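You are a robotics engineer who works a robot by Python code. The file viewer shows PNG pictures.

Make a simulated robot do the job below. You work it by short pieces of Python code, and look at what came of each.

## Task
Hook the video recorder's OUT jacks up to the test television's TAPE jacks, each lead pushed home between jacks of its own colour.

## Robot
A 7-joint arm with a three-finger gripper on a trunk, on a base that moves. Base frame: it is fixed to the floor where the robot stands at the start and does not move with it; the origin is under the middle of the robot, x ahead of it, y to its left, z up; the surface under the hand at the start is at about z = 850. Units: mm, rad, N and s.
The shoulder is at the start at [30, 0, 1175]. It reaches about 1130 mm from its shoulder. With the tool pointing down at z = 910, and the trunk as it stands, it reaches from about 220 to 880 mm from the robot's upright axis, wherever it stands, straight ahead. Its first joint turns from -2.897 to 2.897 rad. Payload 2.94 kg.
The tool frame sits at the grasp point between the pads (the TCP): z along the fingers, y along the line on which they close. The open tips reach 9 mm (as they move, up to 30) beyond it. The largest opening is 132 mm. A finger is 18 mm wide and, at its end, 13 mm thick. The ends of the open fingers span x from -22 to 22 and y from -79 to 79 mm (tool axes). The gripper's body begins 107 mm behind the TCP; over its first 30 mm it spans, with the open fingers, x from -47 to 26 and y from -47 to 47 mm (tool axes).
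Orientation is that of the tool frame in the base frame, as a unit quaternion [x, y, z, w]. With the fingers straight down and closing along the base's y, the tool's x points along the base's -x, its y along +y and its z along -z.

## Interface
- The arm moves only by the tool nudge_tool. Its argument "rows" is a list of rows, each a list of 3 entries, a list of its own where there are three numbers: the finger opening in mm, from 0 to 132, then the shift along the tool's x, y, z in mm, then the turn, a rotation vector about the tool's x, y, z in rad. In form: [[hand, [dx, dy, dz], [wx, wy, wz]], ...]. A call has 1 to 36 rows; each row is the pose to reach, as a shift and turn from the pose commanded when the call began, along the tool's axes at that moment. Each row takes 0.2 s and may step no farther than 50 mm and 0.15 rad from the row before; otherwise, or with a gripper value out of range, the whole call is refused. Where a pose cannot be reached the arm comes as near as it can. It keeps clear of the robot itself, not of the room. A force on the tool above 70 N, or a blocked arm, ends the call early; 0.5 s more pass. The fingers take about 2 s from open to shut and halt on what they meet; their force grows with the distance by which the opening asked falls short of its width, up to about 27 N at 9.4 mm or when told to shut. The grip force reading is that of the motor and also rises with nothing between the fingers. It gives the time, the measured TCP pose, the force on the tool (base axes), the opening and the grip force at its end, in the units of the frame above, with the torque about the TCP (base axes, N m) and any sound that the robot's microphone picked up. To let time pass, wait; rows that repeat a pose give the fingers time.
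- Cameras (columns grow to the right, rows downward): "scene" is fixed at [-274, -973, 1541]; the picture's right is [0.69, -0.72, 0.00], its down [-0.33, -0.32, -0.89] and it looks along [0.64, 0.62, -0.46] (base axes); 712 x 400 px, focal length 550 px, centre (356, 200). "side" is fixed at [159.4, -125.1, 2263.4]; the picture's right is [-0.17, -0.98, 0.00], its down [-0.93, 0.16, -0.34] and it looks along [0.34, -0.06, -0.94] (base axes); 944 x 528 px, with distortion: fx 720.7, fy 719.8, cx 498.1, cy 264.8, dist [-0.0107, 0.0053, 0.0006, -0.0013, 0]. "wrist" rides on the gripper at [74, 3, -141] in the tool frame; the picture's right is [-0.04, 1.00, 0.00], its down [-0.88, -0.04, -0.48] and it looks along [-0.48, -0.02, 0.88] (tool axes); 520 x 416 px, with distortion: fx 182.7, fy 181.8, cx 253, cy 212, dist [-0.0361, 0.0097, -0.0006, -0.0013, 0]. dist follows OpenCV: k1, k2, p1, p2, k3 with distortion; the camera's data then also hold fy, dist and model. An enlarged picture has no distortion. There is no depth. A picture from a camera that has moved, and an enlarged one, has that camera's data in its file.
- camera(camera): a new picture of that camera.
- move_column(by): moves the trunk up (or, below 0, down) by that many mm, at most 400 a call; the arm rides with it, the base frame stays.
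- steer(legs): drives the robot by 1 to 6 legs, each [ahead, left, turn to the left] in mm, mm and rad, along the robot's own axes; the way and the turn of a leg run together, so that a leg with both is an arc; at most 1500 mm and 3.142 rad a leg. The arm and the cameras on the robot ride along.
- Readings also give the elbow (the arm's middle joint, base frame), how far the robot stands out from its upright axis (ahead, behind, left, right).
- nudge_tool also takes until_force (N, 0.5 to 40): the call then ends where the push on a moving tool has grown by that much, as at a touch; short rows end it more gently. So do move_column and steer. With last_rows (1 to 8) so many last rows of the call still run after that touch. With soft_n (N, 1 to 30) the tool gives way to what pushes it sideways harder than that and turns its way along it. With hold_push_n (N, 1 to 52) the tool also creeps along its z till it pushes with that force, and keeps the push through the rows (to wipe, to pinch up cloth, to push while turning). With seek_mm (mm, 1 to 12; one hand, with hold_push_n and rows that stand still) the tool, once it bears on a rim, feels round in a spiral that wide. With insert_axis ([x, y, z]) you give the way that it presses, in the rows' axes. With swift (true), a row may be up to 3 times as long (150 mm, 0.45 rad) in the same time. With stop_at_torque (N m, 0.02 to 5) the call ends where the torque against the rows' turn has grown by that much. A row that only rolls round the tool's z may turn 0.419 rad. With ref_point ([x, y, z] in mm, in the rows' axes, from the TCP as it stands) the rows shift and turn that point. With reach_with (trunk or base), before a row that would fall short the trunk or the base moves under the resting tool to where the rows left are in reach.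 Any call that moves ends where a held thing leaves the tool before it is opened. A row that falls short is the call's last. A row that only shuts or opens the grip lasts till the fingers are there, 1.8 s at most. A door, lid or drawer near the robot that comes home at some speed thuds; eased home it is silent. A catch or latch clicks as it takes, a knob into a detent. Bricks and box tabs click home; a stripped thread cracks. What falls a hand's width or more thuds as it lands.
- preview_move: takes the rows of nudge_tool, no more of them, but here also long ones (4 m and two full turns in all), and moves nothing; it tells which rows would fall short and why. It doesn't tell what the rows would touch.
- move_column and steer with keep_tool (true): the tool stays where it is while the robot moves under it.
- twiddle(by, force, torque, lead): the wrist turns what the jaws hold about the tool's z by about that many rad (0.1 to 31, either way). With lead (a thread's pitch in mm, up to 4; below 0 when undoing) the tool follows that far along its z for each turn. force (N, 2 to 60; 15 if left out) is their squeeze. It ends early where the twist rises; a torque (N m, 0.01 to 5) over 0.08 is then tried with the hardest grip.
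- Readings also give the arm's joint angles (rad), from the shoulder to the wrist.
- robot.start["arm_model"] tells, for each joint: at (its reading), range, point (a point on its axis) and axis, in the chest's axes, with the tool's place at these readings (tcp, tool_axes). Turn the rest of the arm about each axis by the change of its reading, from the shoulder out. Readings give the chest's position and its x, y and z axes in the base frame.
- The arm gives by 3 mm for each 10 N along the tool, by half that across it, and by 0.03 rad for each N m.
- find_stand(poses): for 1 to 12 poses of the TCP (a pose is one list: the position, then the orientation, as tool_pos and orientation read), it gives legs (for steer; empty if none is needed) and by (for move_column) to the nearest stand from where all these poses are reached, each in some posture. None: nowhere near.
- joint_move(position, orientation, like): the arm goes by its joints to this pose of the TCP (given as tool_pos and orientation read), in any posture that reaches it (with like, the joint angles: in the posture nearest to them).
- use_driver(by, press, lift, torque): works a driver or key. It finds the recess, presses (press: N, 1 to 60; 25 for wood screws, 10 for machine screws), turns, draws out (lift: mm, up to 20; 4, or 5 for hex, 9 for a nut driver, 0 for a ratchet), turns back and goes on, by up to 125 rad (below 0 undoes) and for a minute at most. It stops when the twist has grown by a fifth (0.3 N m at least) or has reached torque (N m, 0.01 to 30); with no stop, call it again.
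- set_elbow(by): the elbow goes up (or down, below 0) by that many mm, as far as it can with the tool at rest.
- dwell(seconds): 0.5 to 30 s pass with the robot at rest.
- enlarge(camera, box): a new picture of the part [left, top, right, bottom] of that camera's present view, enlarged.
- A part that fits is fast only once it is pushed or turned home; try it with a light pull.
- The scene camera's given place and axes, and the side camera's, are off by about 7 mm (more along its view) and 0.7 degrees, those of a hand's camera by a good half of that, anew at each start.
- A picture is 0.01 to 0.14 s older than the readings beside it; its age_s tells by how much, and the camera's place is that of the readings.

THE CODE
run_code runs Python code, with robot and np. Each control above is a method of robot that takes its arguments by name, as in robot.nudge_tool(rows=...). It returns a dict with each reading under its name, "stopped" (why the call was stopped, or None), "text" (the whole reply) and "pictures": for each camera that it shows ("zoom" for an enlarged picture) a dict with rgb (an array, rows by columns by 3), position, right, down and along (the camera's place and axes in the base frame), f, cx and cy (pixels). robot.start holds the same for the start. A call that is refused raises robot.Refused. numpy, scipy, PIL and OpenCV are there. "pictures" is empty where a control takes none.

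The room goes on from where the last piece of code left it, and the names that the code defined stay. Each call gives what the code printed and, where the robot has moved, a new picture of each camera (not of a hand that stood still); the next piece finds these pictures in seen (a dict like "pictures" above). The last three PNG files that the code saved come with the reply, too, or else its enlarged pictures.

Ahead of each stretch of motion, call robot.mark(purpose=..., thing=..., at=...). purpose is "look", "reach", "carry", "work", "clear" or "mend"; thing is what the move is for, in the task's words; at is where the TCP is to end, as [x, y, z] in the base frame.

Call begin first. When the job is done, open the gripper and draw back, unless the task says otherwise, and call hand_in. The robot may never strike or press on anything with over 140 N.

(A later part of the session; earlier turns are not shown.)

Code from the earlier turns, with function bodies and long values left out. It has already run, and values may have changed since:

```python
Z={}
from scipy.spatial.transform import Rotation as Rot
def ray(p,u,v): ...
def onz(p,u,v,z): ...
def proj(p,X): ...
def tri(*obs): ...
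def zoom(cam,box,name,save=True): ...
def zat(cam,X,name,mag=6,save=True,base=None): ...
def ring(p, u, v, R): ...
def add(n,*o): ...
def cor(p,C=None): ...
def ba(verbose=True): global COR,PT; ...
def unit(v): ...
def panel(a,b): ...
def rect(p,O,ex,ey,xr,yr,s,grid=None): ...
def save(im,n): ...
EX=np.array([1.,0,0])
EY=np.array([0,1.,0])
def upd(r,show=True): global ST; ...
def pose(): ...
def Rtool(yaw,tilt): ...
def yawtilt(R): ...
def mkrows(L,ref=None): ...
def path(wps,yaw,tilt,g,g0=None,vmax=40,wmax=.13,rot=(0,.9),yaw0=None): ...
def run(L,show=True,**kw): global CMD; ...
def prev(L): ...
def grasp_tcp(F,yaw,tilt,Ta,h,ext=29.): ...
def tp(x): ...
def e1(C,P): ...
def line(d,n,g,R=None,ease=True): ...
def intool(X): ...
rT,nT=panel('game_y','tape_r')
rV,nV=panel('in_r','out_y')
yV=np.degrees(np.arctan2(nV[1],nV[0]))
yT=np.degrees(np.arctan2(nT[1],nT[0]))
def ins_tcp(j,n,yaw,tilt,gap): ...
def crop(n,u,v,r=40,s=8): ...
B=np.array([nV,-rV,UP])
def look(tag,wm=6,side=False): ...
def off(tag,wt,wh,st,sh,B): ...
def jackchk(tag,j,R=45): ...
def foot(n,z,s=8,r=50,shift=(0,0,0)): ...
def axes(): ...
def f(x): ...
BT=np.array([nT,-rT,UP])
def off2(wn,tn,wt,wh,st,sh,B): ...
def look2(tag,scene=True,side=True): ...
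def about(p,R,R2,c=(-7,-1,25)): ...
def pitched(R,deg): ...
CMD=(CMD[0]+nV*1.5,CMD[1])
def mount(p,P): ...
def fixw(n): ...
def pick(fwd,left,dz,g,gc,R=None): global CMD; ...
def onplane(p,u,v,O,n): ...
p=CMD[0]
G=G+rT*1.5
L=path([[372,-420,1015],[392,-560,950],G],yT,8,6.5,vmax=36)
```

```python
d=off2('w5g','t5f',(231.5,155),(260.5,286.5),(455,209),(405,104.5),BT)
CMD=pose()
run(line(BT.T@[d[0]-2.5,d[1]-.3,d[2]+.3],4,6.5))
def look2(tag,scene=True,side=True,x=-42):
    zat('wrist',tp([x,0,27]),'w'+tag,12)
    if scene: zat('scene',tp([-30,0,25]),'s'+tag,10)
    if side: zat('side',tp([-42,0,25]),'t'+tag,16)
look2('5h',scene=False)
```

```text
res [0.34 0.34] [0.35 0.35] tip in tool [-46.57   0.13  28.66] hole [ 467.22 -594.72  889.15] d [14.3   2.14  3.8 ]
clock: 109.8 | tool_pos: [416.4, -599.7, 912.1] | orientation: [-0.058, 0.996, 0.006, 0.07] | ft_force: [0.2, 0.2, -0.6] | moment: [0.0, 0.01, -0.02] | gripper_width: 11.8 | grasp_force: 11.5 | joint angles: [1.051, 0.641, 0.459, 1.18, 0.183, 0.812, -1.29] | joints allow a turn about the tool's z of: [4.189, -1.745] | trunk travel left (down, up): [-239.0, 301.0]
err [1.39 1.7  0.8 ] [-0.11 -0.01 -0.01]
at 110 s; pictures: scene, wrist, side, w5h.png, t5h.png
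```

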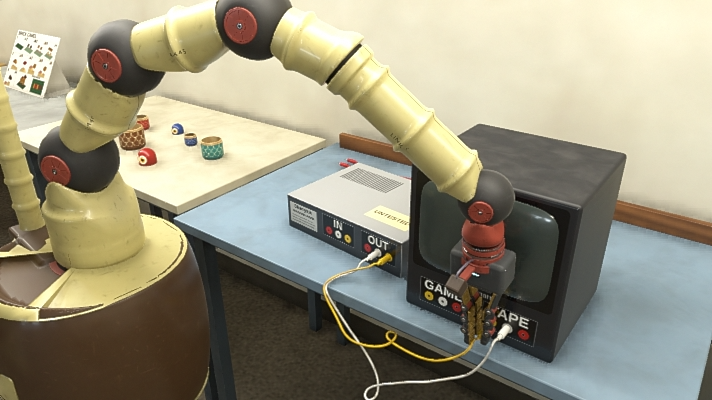

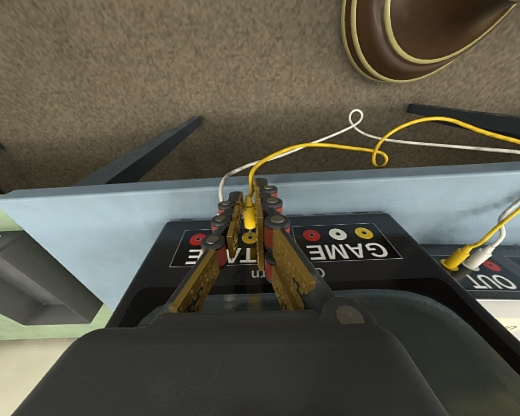

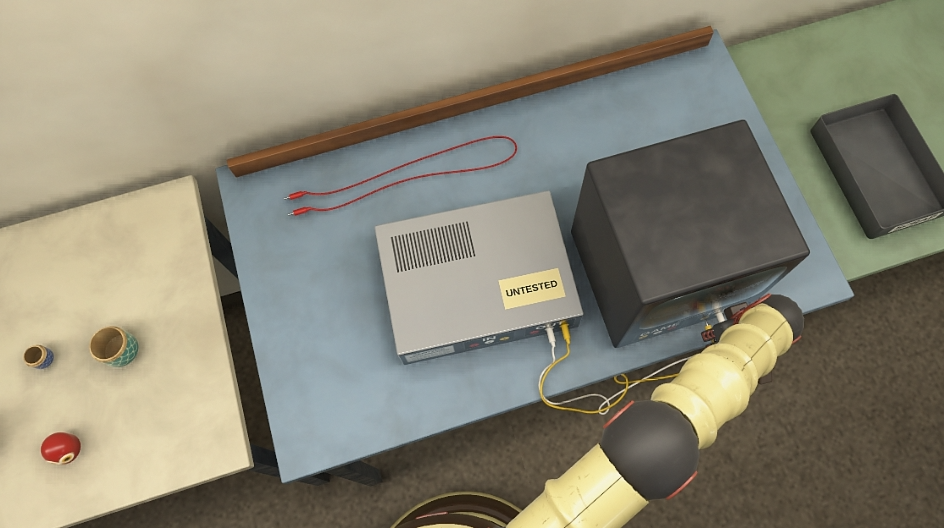

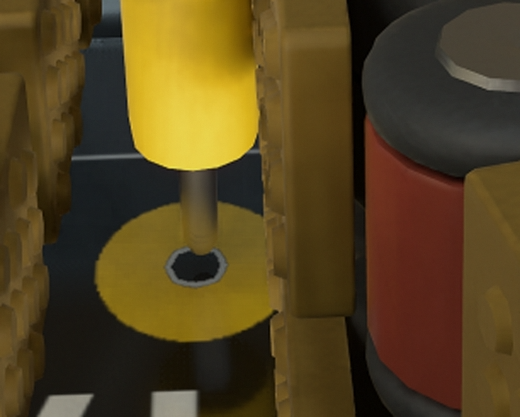

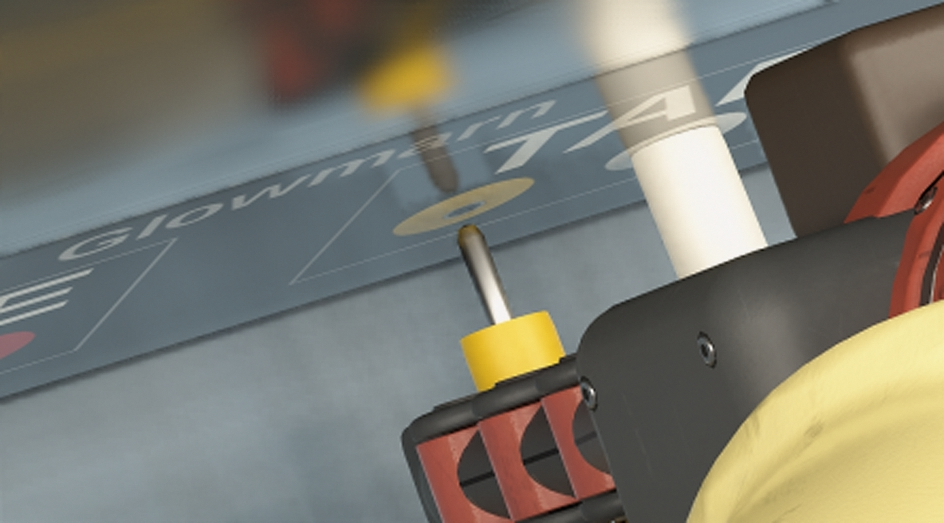

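```python
d=off2('w5h','t5h',(201,250.5),(196.5,267),(468,226),(465,210.5),BT)
assert abs(d[1])<.9 and abs(d[2])<1.3
robot.mark(purpose='work',thing='yellow plug into the television yellow TAPE jack',at=(pose()[0]+nT*(d[0]+14)+[0,0,3]).tolist())
CMD=pose();p0,Rc=CMD
L=[]
for x,u,t in [(-.5,0,0),(1.5,0,0),(3,0.3,0),(5,1,0),(7,2,.4),(8.5,2.8,.9),(9.5,3.1,1.3)]:
    R2=pitched(Rc,t);L.append((about(p0+BT.T@[d[0]+x,d[1],d[2]+u],Rc,R2),R2,6.5))
r=run(L,until_force=9);print(BT@(pose()[0]-p0))
look2('5i',scene=False,x=-30)
```

```text
res [1.47 1.47] [1.54 1.54] tip in tool [-45.82  -2.08  30.83] hole [ 468.08 -596.13  888.07] d [ 2.06 -0.48  0.09]
clock: 111.4 | tool_pos: [424.0, -598.0, 913.2] | orientation: [-0.059, 0.995, 0.006, 0.076] | ft_force: [-4.9, 1.3, -2.4] | moment: [0.03, 0.17, 0.06] | gripper_width: 11.7 | grasp_force: 11.7 | joint angles: [1.04, 0.646, 0.456, 1.171, 0.195, 0.813, -1.29] | joints allow a turn about the tool's z of: [4.189, -1.571] | trunk travel left (down, up): [-239.0, 301.0]
err [-3.41  0.9  -1.84] [-0.12  0.6   0.12]
[7.75 0.81 1.1 ]
at 112 s; pictures: scene, wrist, side, w5i.png, t5i.png
```

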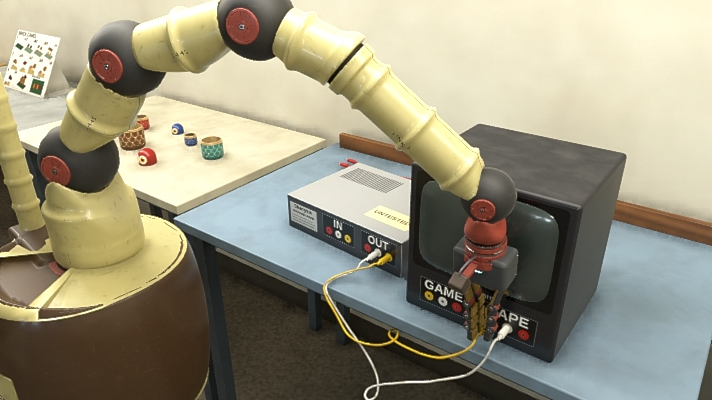

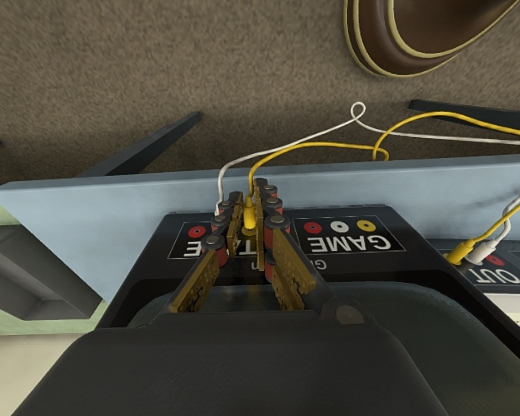

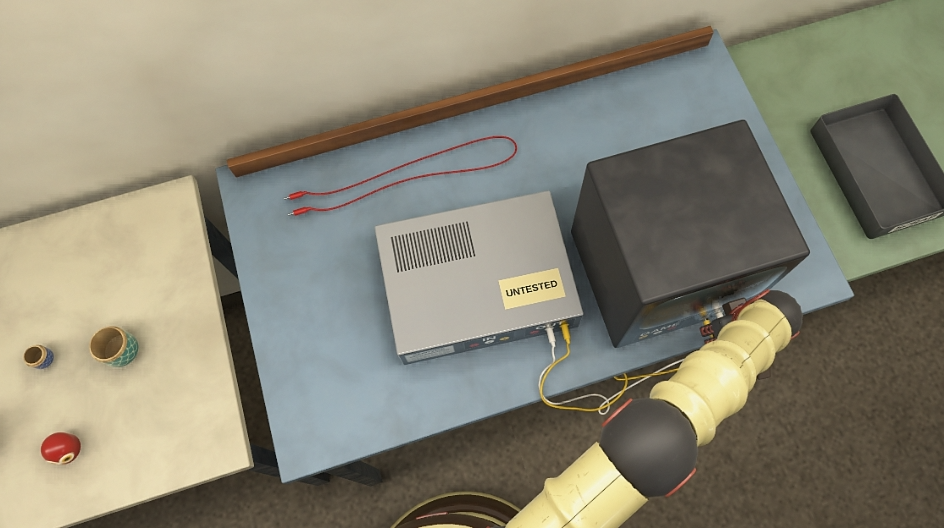

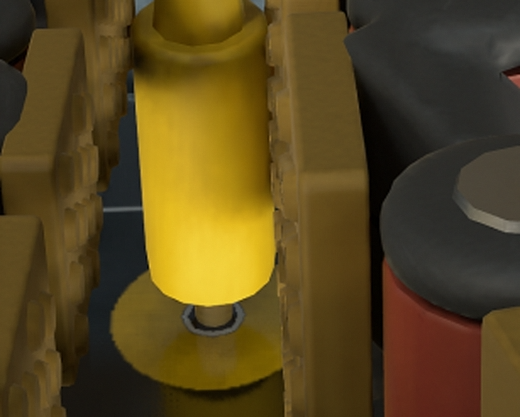

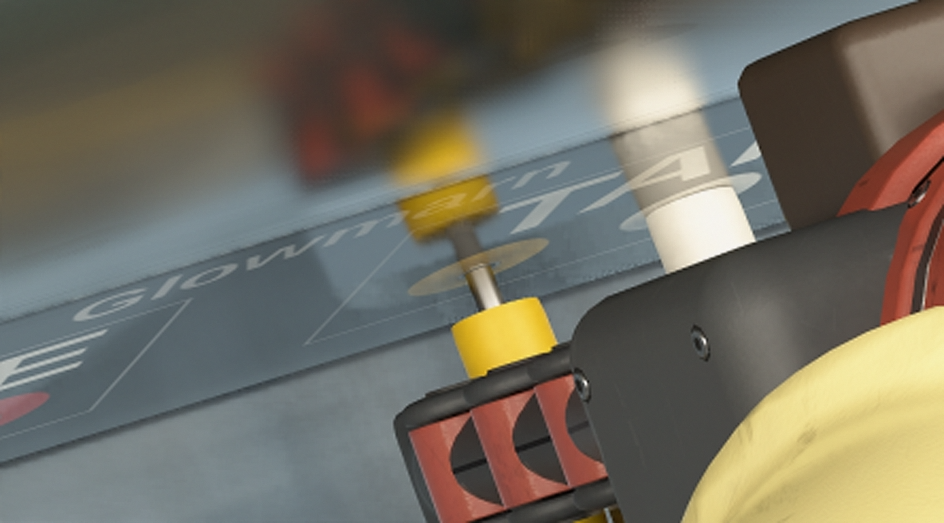

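```python
pc,Rc=CMD;R2=pitched(Rc,.4);p2=about(pc,Rc,R2)
run([(pc,Rc,0)])
L=[(p2+nT*x,R2,0) for x in [2,3.5,5,6.5,7.5,8.5,9.2]]
r=run(L,until_force=20);print(BT@(pose()[0]-p0))
look2('5j',scene=False,x=-25)
```

```text
clock: 112.3 | tool_pos: [424.0, -598.2, 912.9] | orientation: [-0.06, 0.995, 0.008, 0.081] | ft_force: [-5.7, 0.2, -2.6] | mean force: [-5.3, 0.45, -1.53] | moment: [0.04, 0.22, 0.02] | gripper_width: 11.7 | grasp_force: 26.7 | joint angles: [1.044, 0.648, 0.456, 1.169, 0.206, 0.815, -1.302] | joints allow a turn about the tool's z of: [4.189, -1.571] | trunk travel left (down, up): [-239.0, 301.0]
err [-3.41  0.7  -2.14] [0.13 0.04 0.25]
clock: 114.0 | tool_pos: [430.5, -598.4, 912.2] | orientation: [-0.057, 0.995, 0.009, 0.079] | ft_force: [-11.5, -0.5, -3.0] | moment: [-0.04, 0.34, 0.07] | gripper_width: 11.7 | grasp_force: 26.6 | joint angles: [1.033, 0.658, 0.45, 1.159, 0.202, 0.822, -1.283] | joints allow a turn about the tool's z of: [4.189, -1.745] | trunk travel left (down, up): [-239.0, 301.0] | heard: snap
err [-5.88 -0.55 -2.77] [ 0.21  0.67 -0.08]
[14.16 -0.35  0.1 ]
at 114 s; pictures: scene, wrist, side, w5j.png, t5j.png
```

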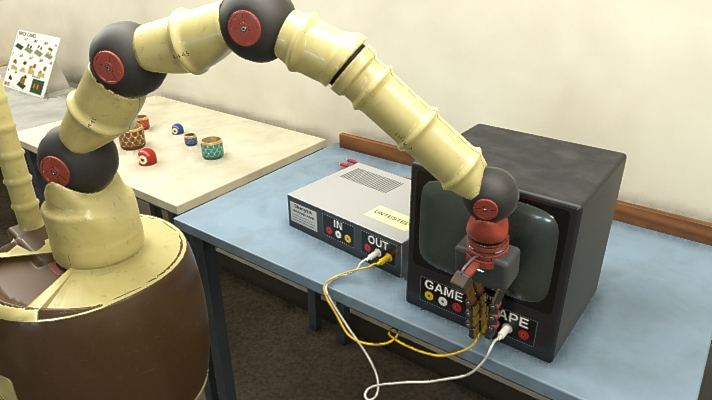

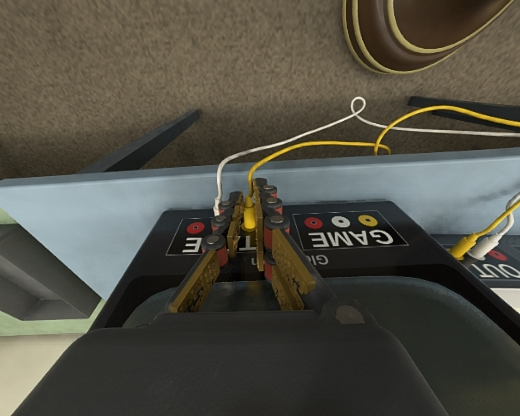

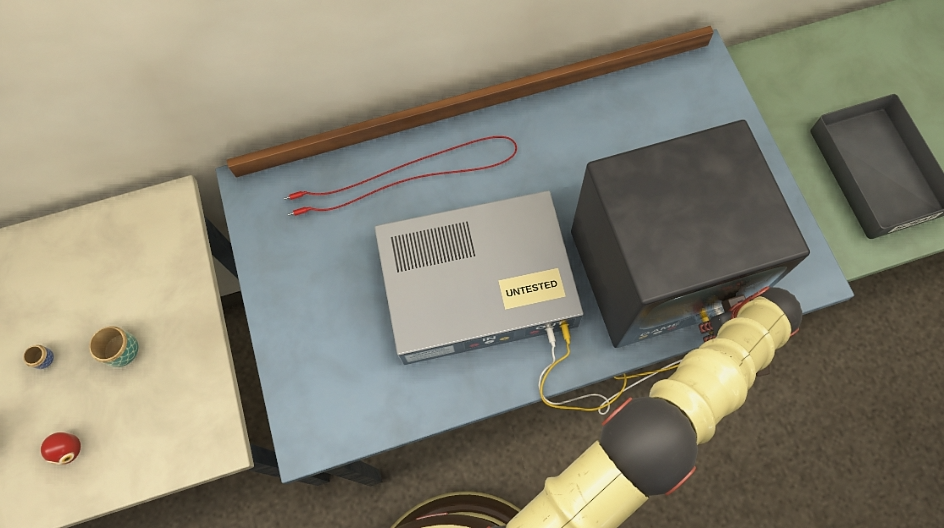

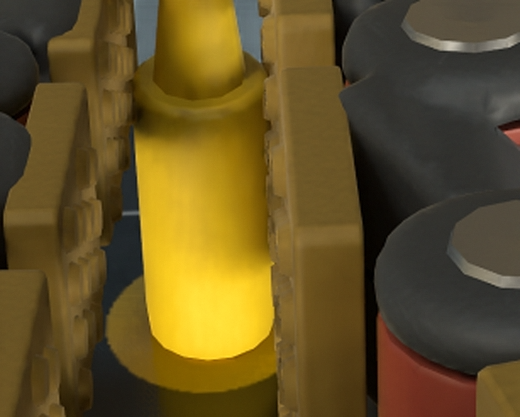

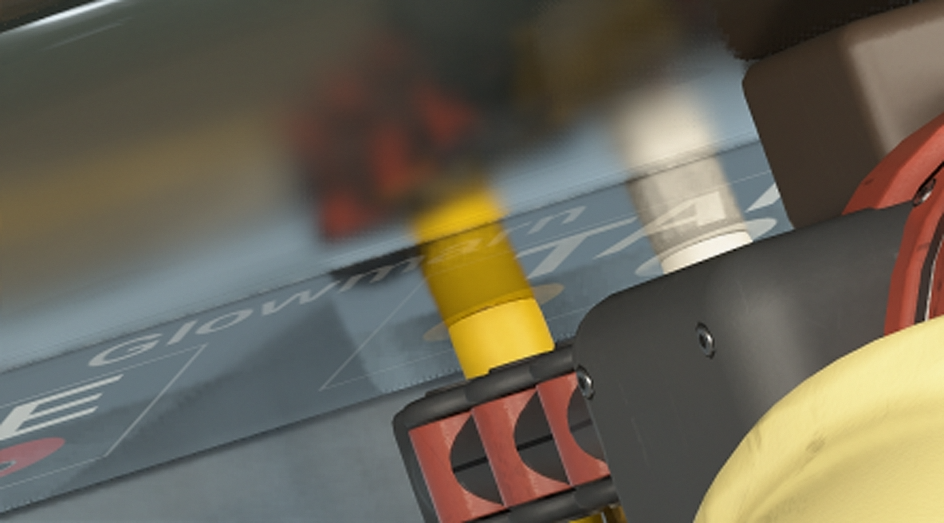

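```python
L=line(-nT*6.2+[0,0,-1],3,0);L+=[L[-1]]*2
r=run(L);print(BT@(pose()[0]-p0))
zat('side',[875,170,856],'t6a',7,False)
save(rect(Z['t6a'],[0,0,856],-EY,EX,(-220,-110),(830,920),8,10),'b')
for F in ([856.5,189.8],[895.5,195.3]):
    G=grasp_tcp(F,99,4,26,0,28.3)
    print(G,robot.preview_move(rows=mkrows([(G+[0,0,120],Rtool(99,4),28),(G,Rtool(99,4),28)]))['text'])
    print(robot.find_stand(poses=[G.tolist()+Rot.from_matrix(Rtool(99,4)).as_quat().tolist()])['text'])
```

```text
clock: 115.2 | tool_pos: [430.3, -598.4, 912.0] | orientation: [-0.058, 0.995, 0.006, 0.083] | ft_force: [2.4, 0.7, -2.1] | mean force: [1.05, 0.71, -2.71] | moment: [-0.03, 0.13, 0.07] | gripper_width: 11.7 | grasp_force: 26.7 | joint angles: [1.04, 0.648, 0.456, 1.169, 0.216, 0.81, -1.3] | joints allow a turn about the tool's z of: [4.189, -1.571] | trunk travel left (down, up): [-239.0, 301.0]
err [ 0.08  0.17 -1.97] [-0.11  0.2   0.  ]
[13.96 -0.32 -0.1 ]
[860.88 162.17 879.77] every row is in reach
legs: [[225.0, -75.0, 0.0]]
by: 200.0
[899.88 167.67 879.77] would fall short: row 1, 2 (row 1: the arm is stretched; short by 31.0 mm and 0.052 rad; no clear posture reaches the last pose from here; it does with the base 100.0 mm ahead and 0.0 to the left; it does with the tool turned by [0.087, -0.524, -0.035] rad about the base axes; with reach_with the robot looks for a place from which the rows are in reach)
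legs: [[225.0, -75.0, 0.0]]
by: 200.0
at 115 s; pictures: scene, wrist, side, b.png
```

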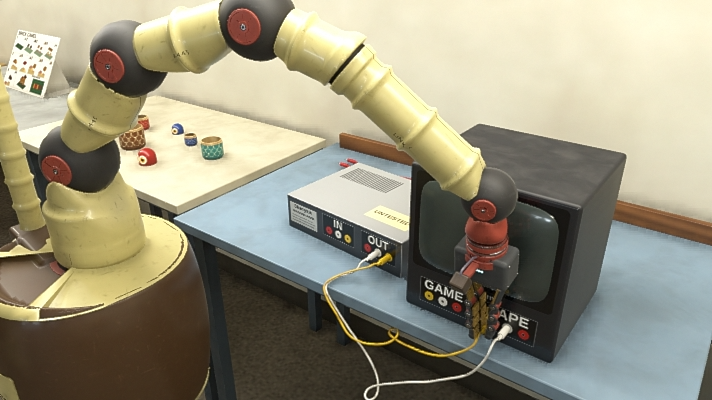

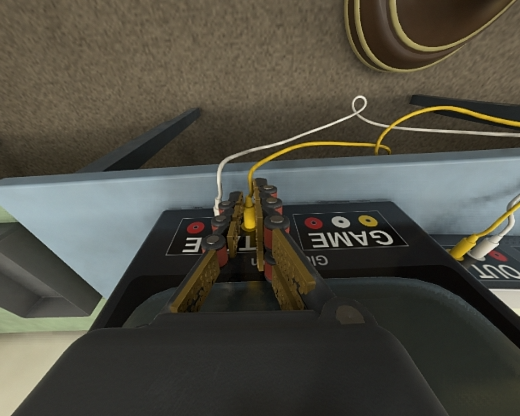

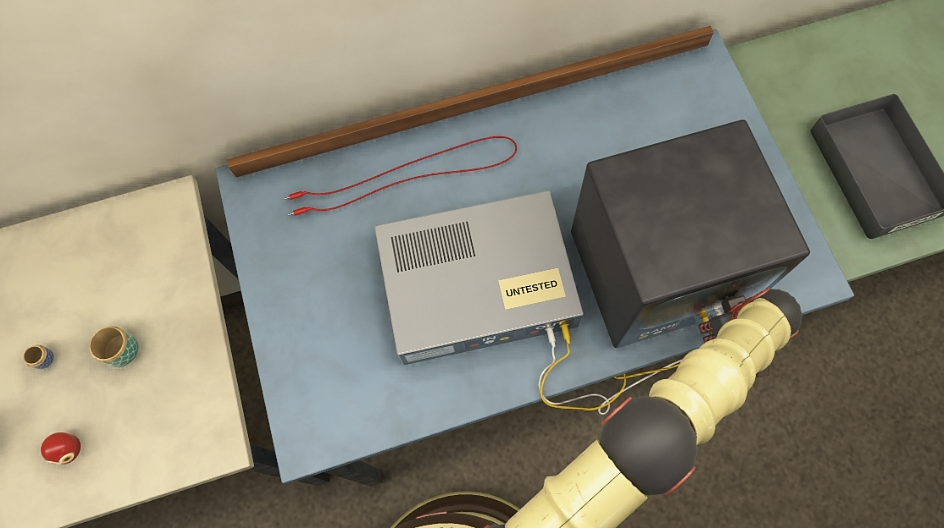

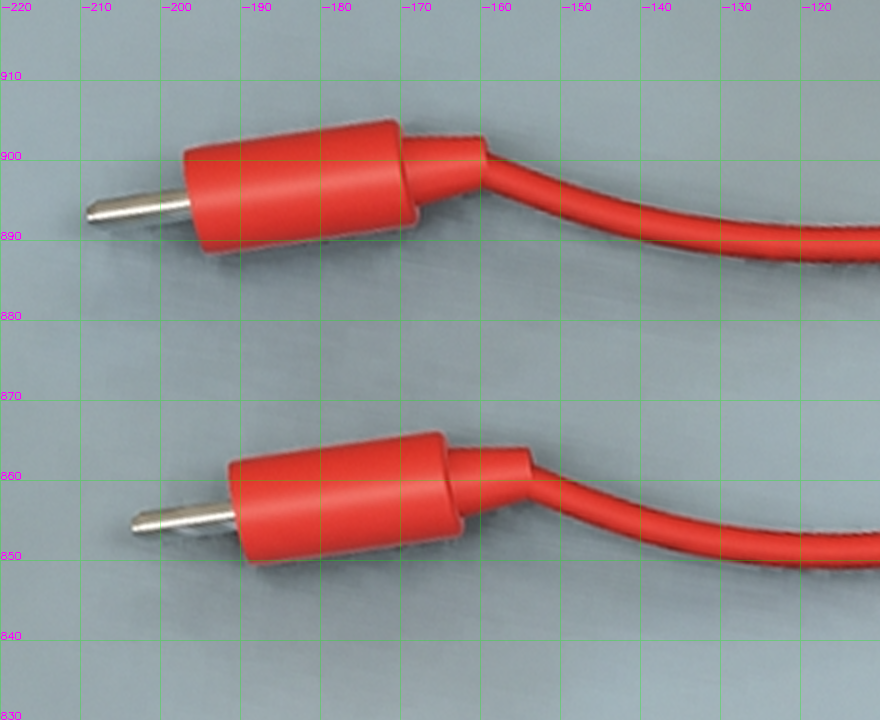

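```python
L=line(-nT*1.4,1,0);L+=[L[-1]]*2
r=run(L);print(BT@(pose()[0]-p0))
assert np.array(r['mean force'])@nT>2.5
p,R=pose();robot.mark(purpose='clear',thing='yellow plug in the television TAPE jack',at=(p-nT*10+[0,0,30]).tolist())
CMD=(CMD[0]+nT*1.2,CMD[1])
run(line([0,0,0],1,18))
F=np.array([856.3,189.9]);G=grasp_tcp(F,98,3,24.5,20,28.3)
robot.mark(purpose='reach',thing='red lead, first plug',at=(G-[0,0,20]).tolist())
CMD=pose();p=CMD[0]
L=path([p-nT*10+[0,0,28],[385,-520,1000],[390,-330,1020],[600,-60,1020],[820,135,965],G+[-3,0,14],G],98,3,28,rot=(.2,.93),wmax=.14,vmax=47)
L=[(a,b,18 if i<4 else 26) for i,(a,b,c) in enumerate(L)]
prev(L);run(L)
zat('wrist',tp([-10,0,45]),'w6a',5,False);fixw('w6a')
save(np.hstack([foot('w6a',856,6),foot('t6a',856,6)]),'a');zat('scene',PT['tape_w'],'s6a',6)
```

```text
clock: 115.9 | tool_pos: [430.2, -598.3, 912.0] | orientation: [-0.058, 0.995, 0.007, 0.085] | ft_force: [6.9, 1.0, -2.9] | mean force: [6.21, 1.88, -2.82] | moment: [0.0, 0.03, 0.05] | gripper_width: 11.7 | grasp_force: 26.7 | joint angles: [1.044, 0.646, 0.457, 1.171, 0.223, 0.808, -1.309] | joints allow a turn about the tool's z of: [4.189, -1.571] | trunk travel left (down, up): [-239.0, 301.0]
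err [ 1.37  0.43 -1.97] [ 0.02 -0.02  0.01]
[13.87 -0.21 -0.1 ]
clock: 118.2 | tool_pos: [430.4, -598.2, 912.1] | orientation: [-0.057, 0.995, 0.008, 0.084] | ft_force: [-0.8, 0.1, 1.0] | mean force: [-0.51, 0.45, 0.03] | moment: [-0.01, -0.03, 0.05] | gripper_width: 17.6 | grasp_force: 0.1 | joint angles: [1.04, 0.649, 0.456, 1.166, 0.218, 0.813, -1.302] | joints allow a turn about the tool's z of: [4.189, -1.571] | trunk travel left (down, up): [-239.0, 301.0]
err [ 0.38  0.39 -1.87] [ 0.13  0.1  -0.09]
26 every row is in reach
clock: 124.6 | tool_pos: [857.4, 163.9, 900.4] | orientation: [0.756, -0.654, -0.017, -0.018] | ft_force: [-0.3, -0.5, -0.7] | moment: [0.07, 0.01, -0.02] | gripper_width: 25.4 | grasp_force: 0.1 | joint angles: [-0.18, 1.155, 0.168, 0.602, 0.054, 1.204, -1.553] | joints allow a turn about the tool's z of: [4.538, -1.396] | trunk travel left (down, up): [-239.0, 301.0]
err [-2.52 -0.27  0.99] [-0.13 -0.31  0.27]
at 125 s; pictures: scene, wrist, side, a.png, s6a.png
```

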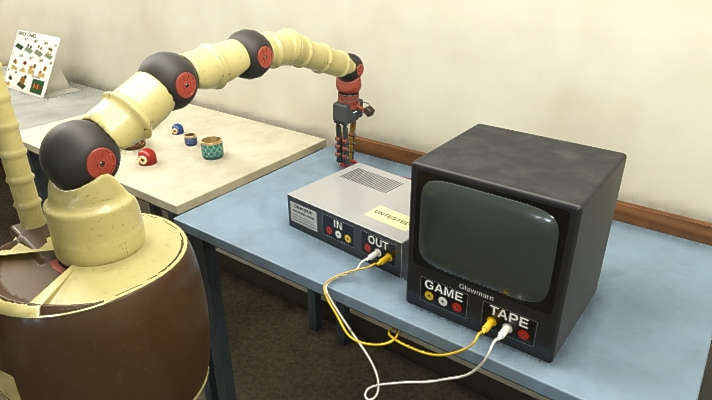

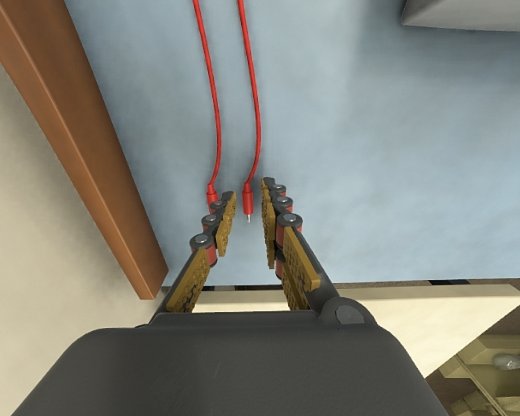

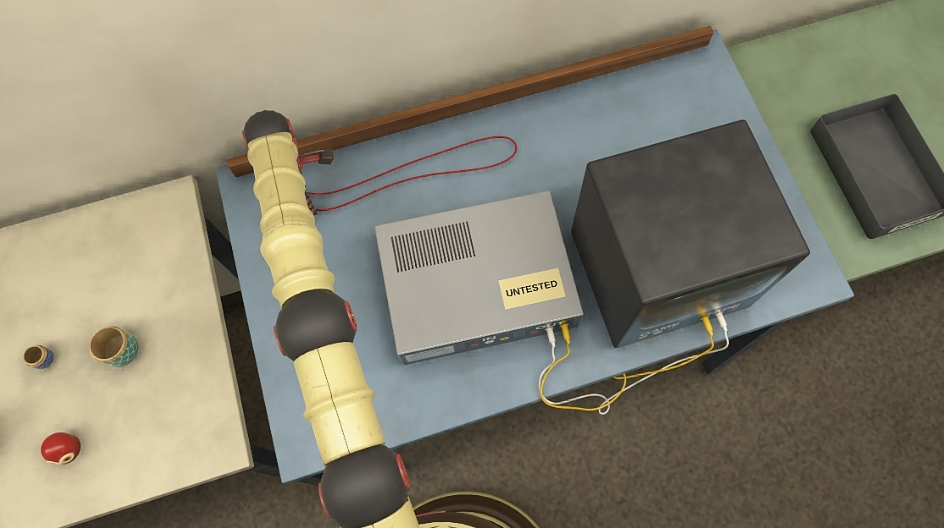

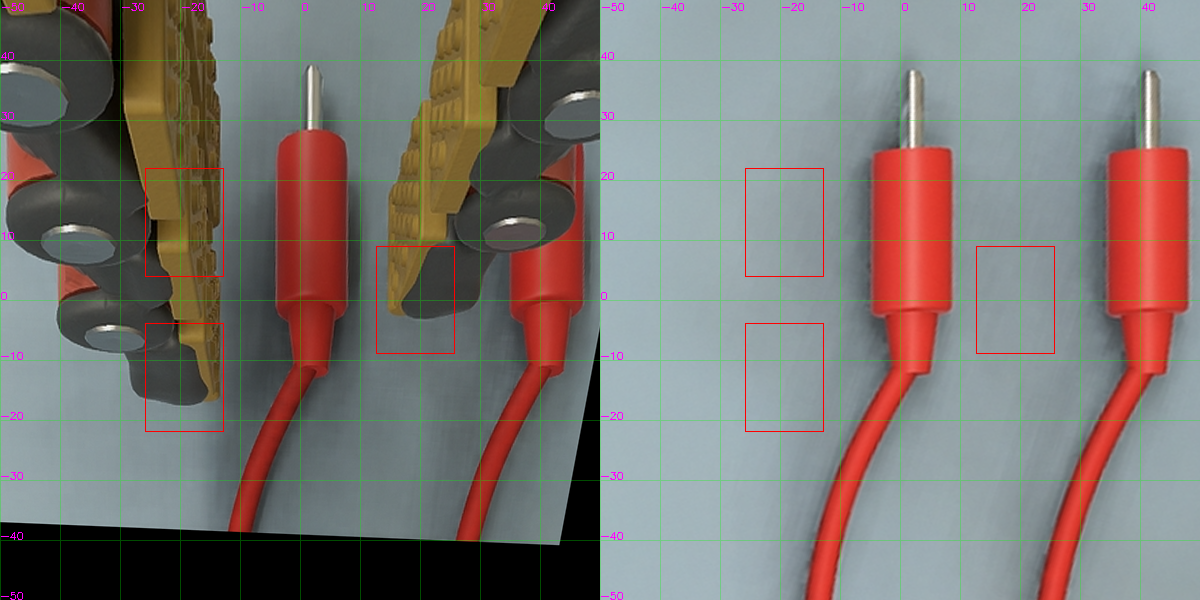

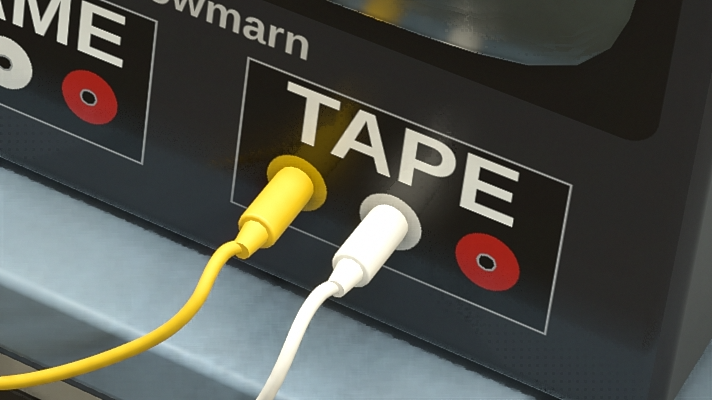

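```python
def pick(fwd,left,dz,g,gc,R=None):
    global CMD
    CMD=pose();a,lf=axes()
    L=line(lf*left+a*fwd+[0,0,2.4-dz],5,g,R)
    L+=[(L[-1][0]-[0,0,k],L[-1][1],g) for k in (1.2,2.4)]
    r=run(L,until_force=9)
    assert pose()[0][2]<881.6
    run(line([0,0,0],1,gc))
pick(.7,-1.6,21,26,0)
zat('wrist',tp([-10,0,28]),'w6b',6);fixw('w6b');zat('scene',tp([-10,0,28]),'s6b',10)
```

```text
clock: 126.3 | tool_pos: [859.0, 164.5, 881.0] | orientation: [0.756, -0.654, -0.018, -0.017] | ft_force: [-1.2, 0.2, 3.8] | moment: [-0.03, 0.14, -0.05] | gripper_width: 25.4 | grasp_force: 0.2 | joint angles: [-0.18, 1.19, 0.166, 0.585, 0.054, 1.192, -1.553] | joints allow a turn about the tool's z of: [4.538, -1.396] | trunk travel left (down, up): [-239.0, 301.0]
err [ 0.12 -0.32  1.6 ] [-0.01  0.16  0.  ]
clock: 127.3 | tool_pos: [859.2, 165.3, 879.5] | orientation: [0.755, -0.656, -0.019, -0.014] | ft_force: [-0.6, 0.1, -0.1] | mean force: [-0.45, -0.14, 1.77] | moment: [0.02, 0.0, 0.02] | gripper_width: 11.6 | grasp_force: 26.4 | joint angles: [-0.18, 1.196, 0.162, 0.581, 0.052, 1.196, -1.552] | joints allow a turn about the tool's z of: [4.538, -1.396] | trunk travel left (down, up): [-239.0, 301.0]
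err [0.32 0.48 0.1 ] [-0.2   0.48 -0.24]
at 127 s; pictures: scene, wrist, side, w6b.png, s6b.png
```

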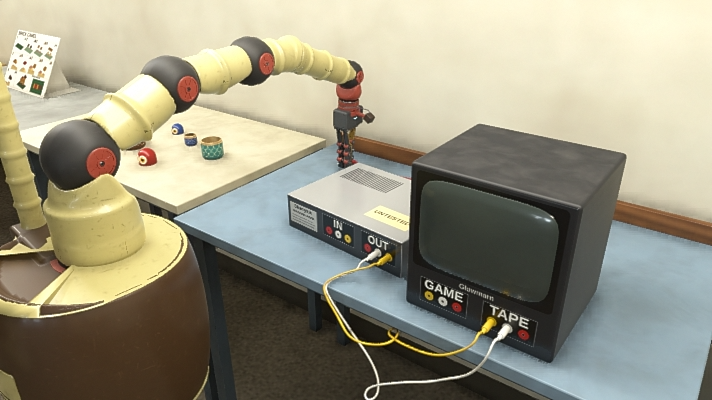

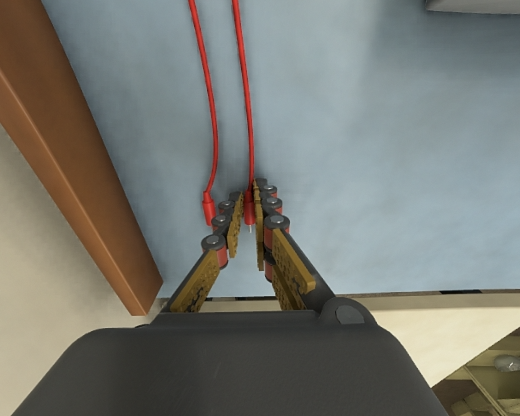

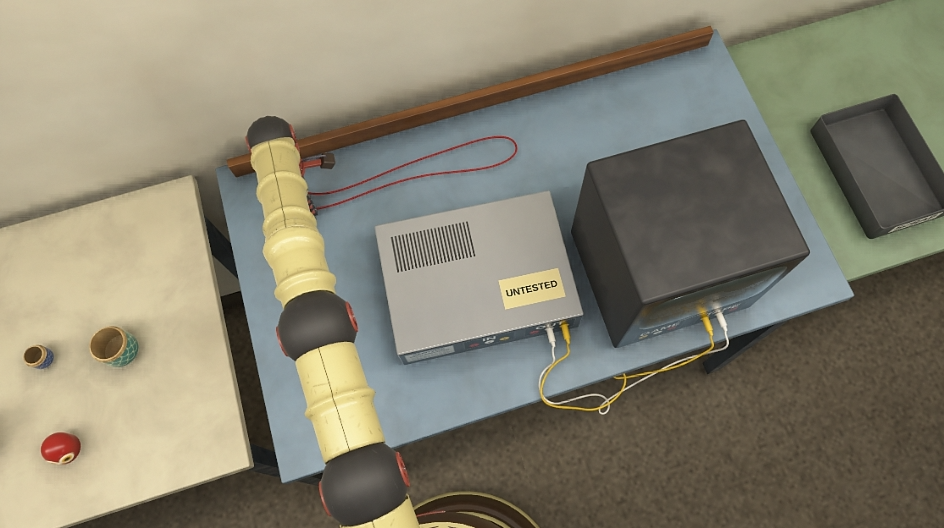

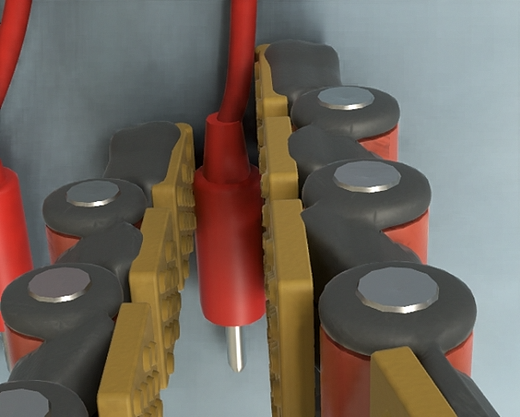

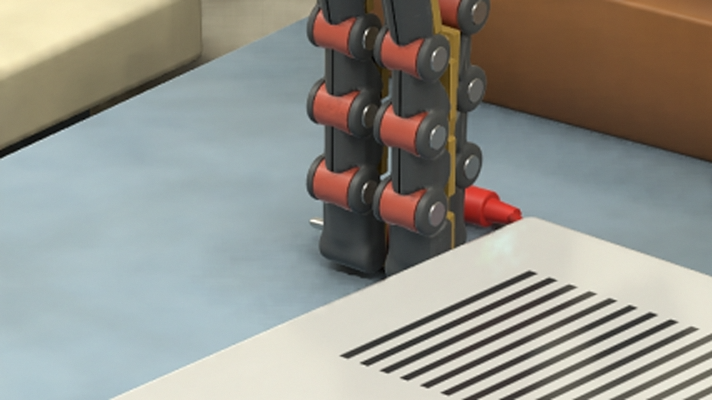

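```python
p,R=pose();W=cor(Z['w6b'])
for z in (24,25,26): print(z,intool(onplane(W,237.5,369,tp([0,0,z]),R[:,2])),intool(onplane(W,225,119,tp([0,0,z-2.5]),R[:,2])))
TIP=np.array([-39,0,25.5])
G=ins_tcp('out_r',nV,yV,3,13)
robot.mark(purpose='carry',thing='red lead, first plug, to the recorder red OUT jack',at=ins_tcp('out_r',nV,yV,3,0).tolist())
p=CMD[0]
L=path([p+[-12,0,35],[700,160,955],[500,130,972],[405,20,975]],yV,3,0,rot=(.3,1),wmax=.14,vmax=36)
prev(L);run(L)
zat('scene',tp([-10,0,28]),'s6c',4)
```

```text
24 [-37.5    0.04  24.  ] [12.29  0.57 21.5 ]
25 [-38.19  -0.01  25.  ] [11.9   0.52 22.5 ]
26 [-38.88  -0.06  26.  ] [11.5   0.47 23.5 ]
21 every row is in reach
clock: 132.7 | tool_pos: [403.9, 22.1, 974.7] | orientation: [-0.017, 1.0, 0.0, 0.026] | ft_force: [0.3, 0.3, -0.5] | moment: [0.01, 0.06, -0.02] | gripper_width: 11.6 | grasp_force: 27.1 | joint angles: [-0.058, -0.194, 0.696, 2.07, -0.003, 0.515, 0.028] | joints allow a turn about the tool's z of: [2.967, -2.967] | trunk travel left (down, up): [-239.0, 301.0]
err [-1.1  2.1 -0.3] [-0.05  0.02 -0.29]
at 133 s; pictures: scene, wrist, side, s6c.png
```

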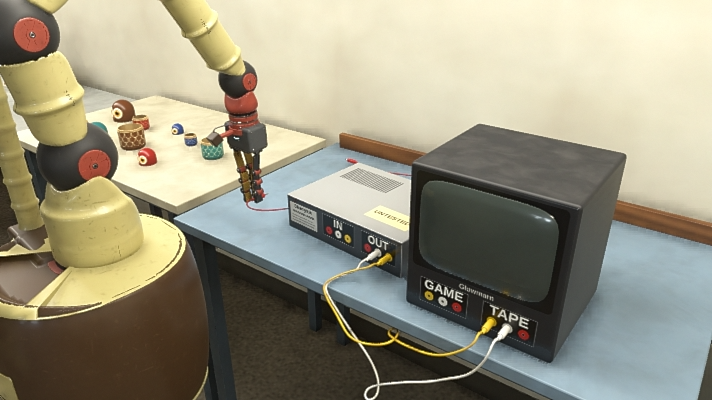

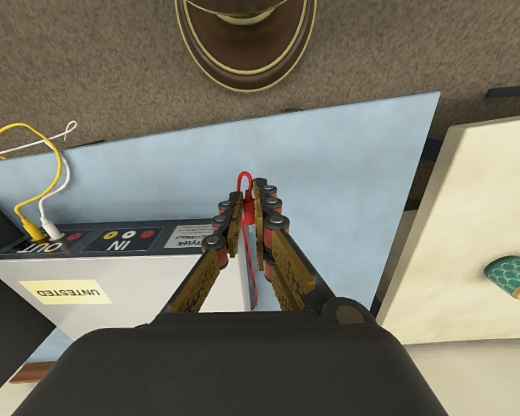

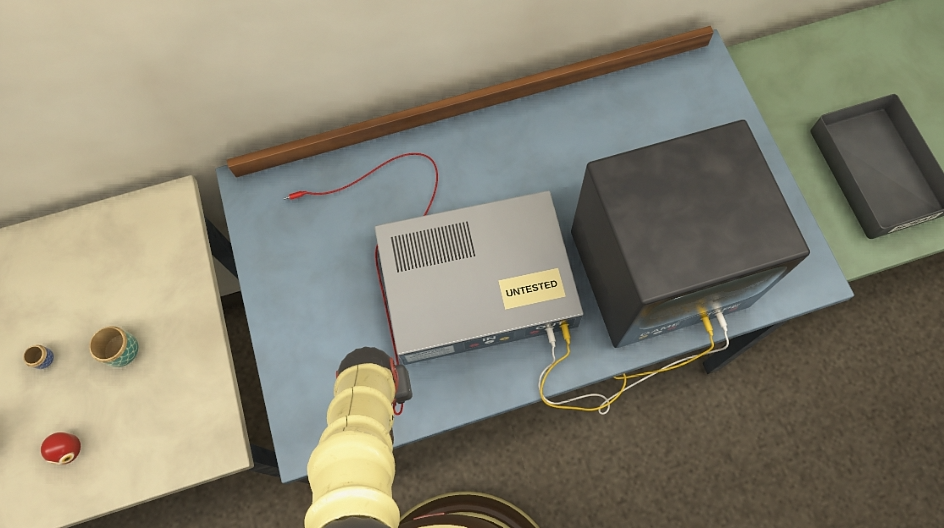

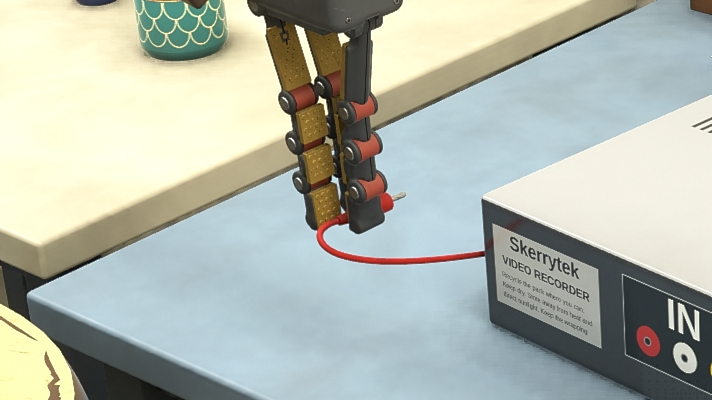

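```python
L=path([[405,-110,960],[430,-235,938],G],yV,3,0,vmax=30)
run(L)
look2('6d',side=False,x=-46)
```

```text
clock: 136.6 | tool_pos: [443.9, -258.4, 915.4] | orientation: [-0.017, 1.0, 0.0, 0.026] | ft_force: [0.4, -0.2, -0.1] | moment: [-0.03, 0.0, 0.02] | gripper_width: 11.6 | grasp_force: 26.7 | joint angles: [0.576, 0.124, 0.712, 1.756, 0.063, 0.504, -0.663] | joints allow a turn about the tool's z of: [3.665, -2.269] | trunk travel left (down, up): [-239.0, 301.0]
err [-2.41  2.12  1.4 ] [-0.05  0.02 -0.29]
at 137 s; pictures: scene, wrist, side, w6d.png, s6d.png
```

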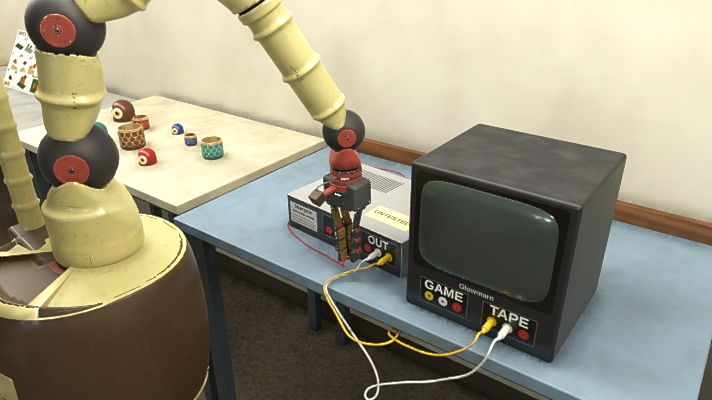

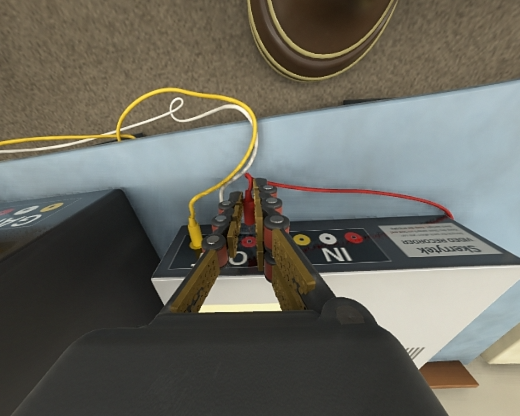

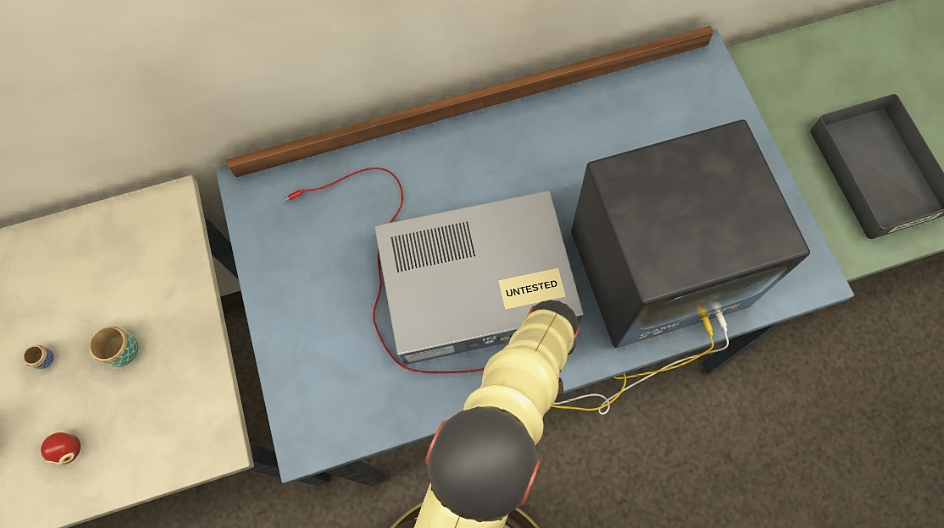

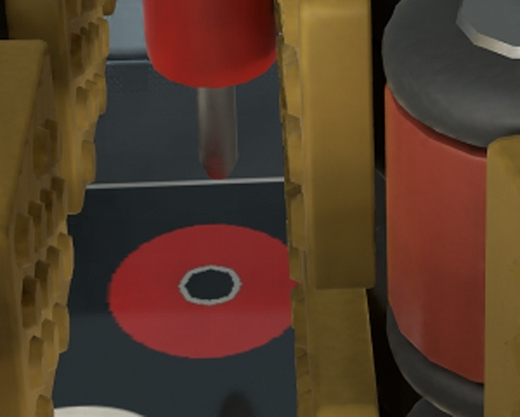

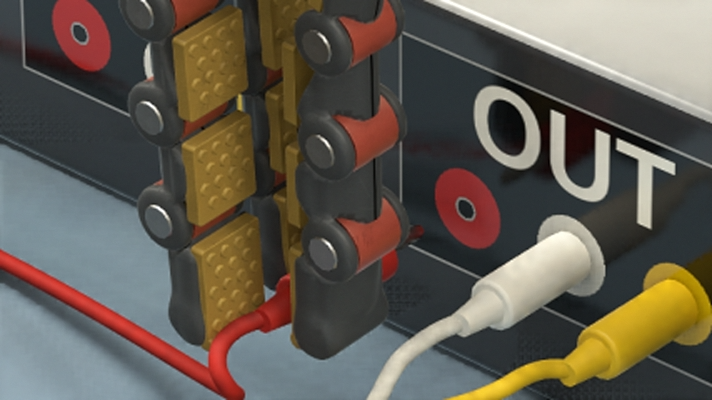

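```python
d=off('6d',(219,176),(210,285.5),(421,231),(466.5,208),B)
CMD=pose()
run(line(B.T@[d[0]-2.5,d[1]+.2,d[2]],4,0))
look2('6e',side=False)
save(crop('s6e',425,235,40,8),'c')
```

```text
res [0.15 0.15] [0.45 0.45] tip in tool [-39.36  -1.21  26.33] hole [ 497.76 -259.42  891.47] d [13.11 -1.69  0.32]
clock: 137.7 | tool_pos: [455.6, -259.1, 915.6] | orientation: [-0.017, 1.0, 0.0, 0.026] | ft_force: [-0.2, -0.2, -0.2] | moment: [-0.01, 0.0, -0.02] | gripper_width: 11.6 | grasp_force: 26.6 | joint angles: [0.565, 0.145, 0.703, 1.731, 0.061, 0.518, -0.651] | joints allow a turn about the tool's z of: [3.665, -2.269] | trunk travel left (down, up): [-239.0, 301.0]
err [ 1.04  0.37 -0.12] [0. 0. 0.]
at 138 s; pictures: scene, wrist, side, w6e.png, s6e.png, c.png
```

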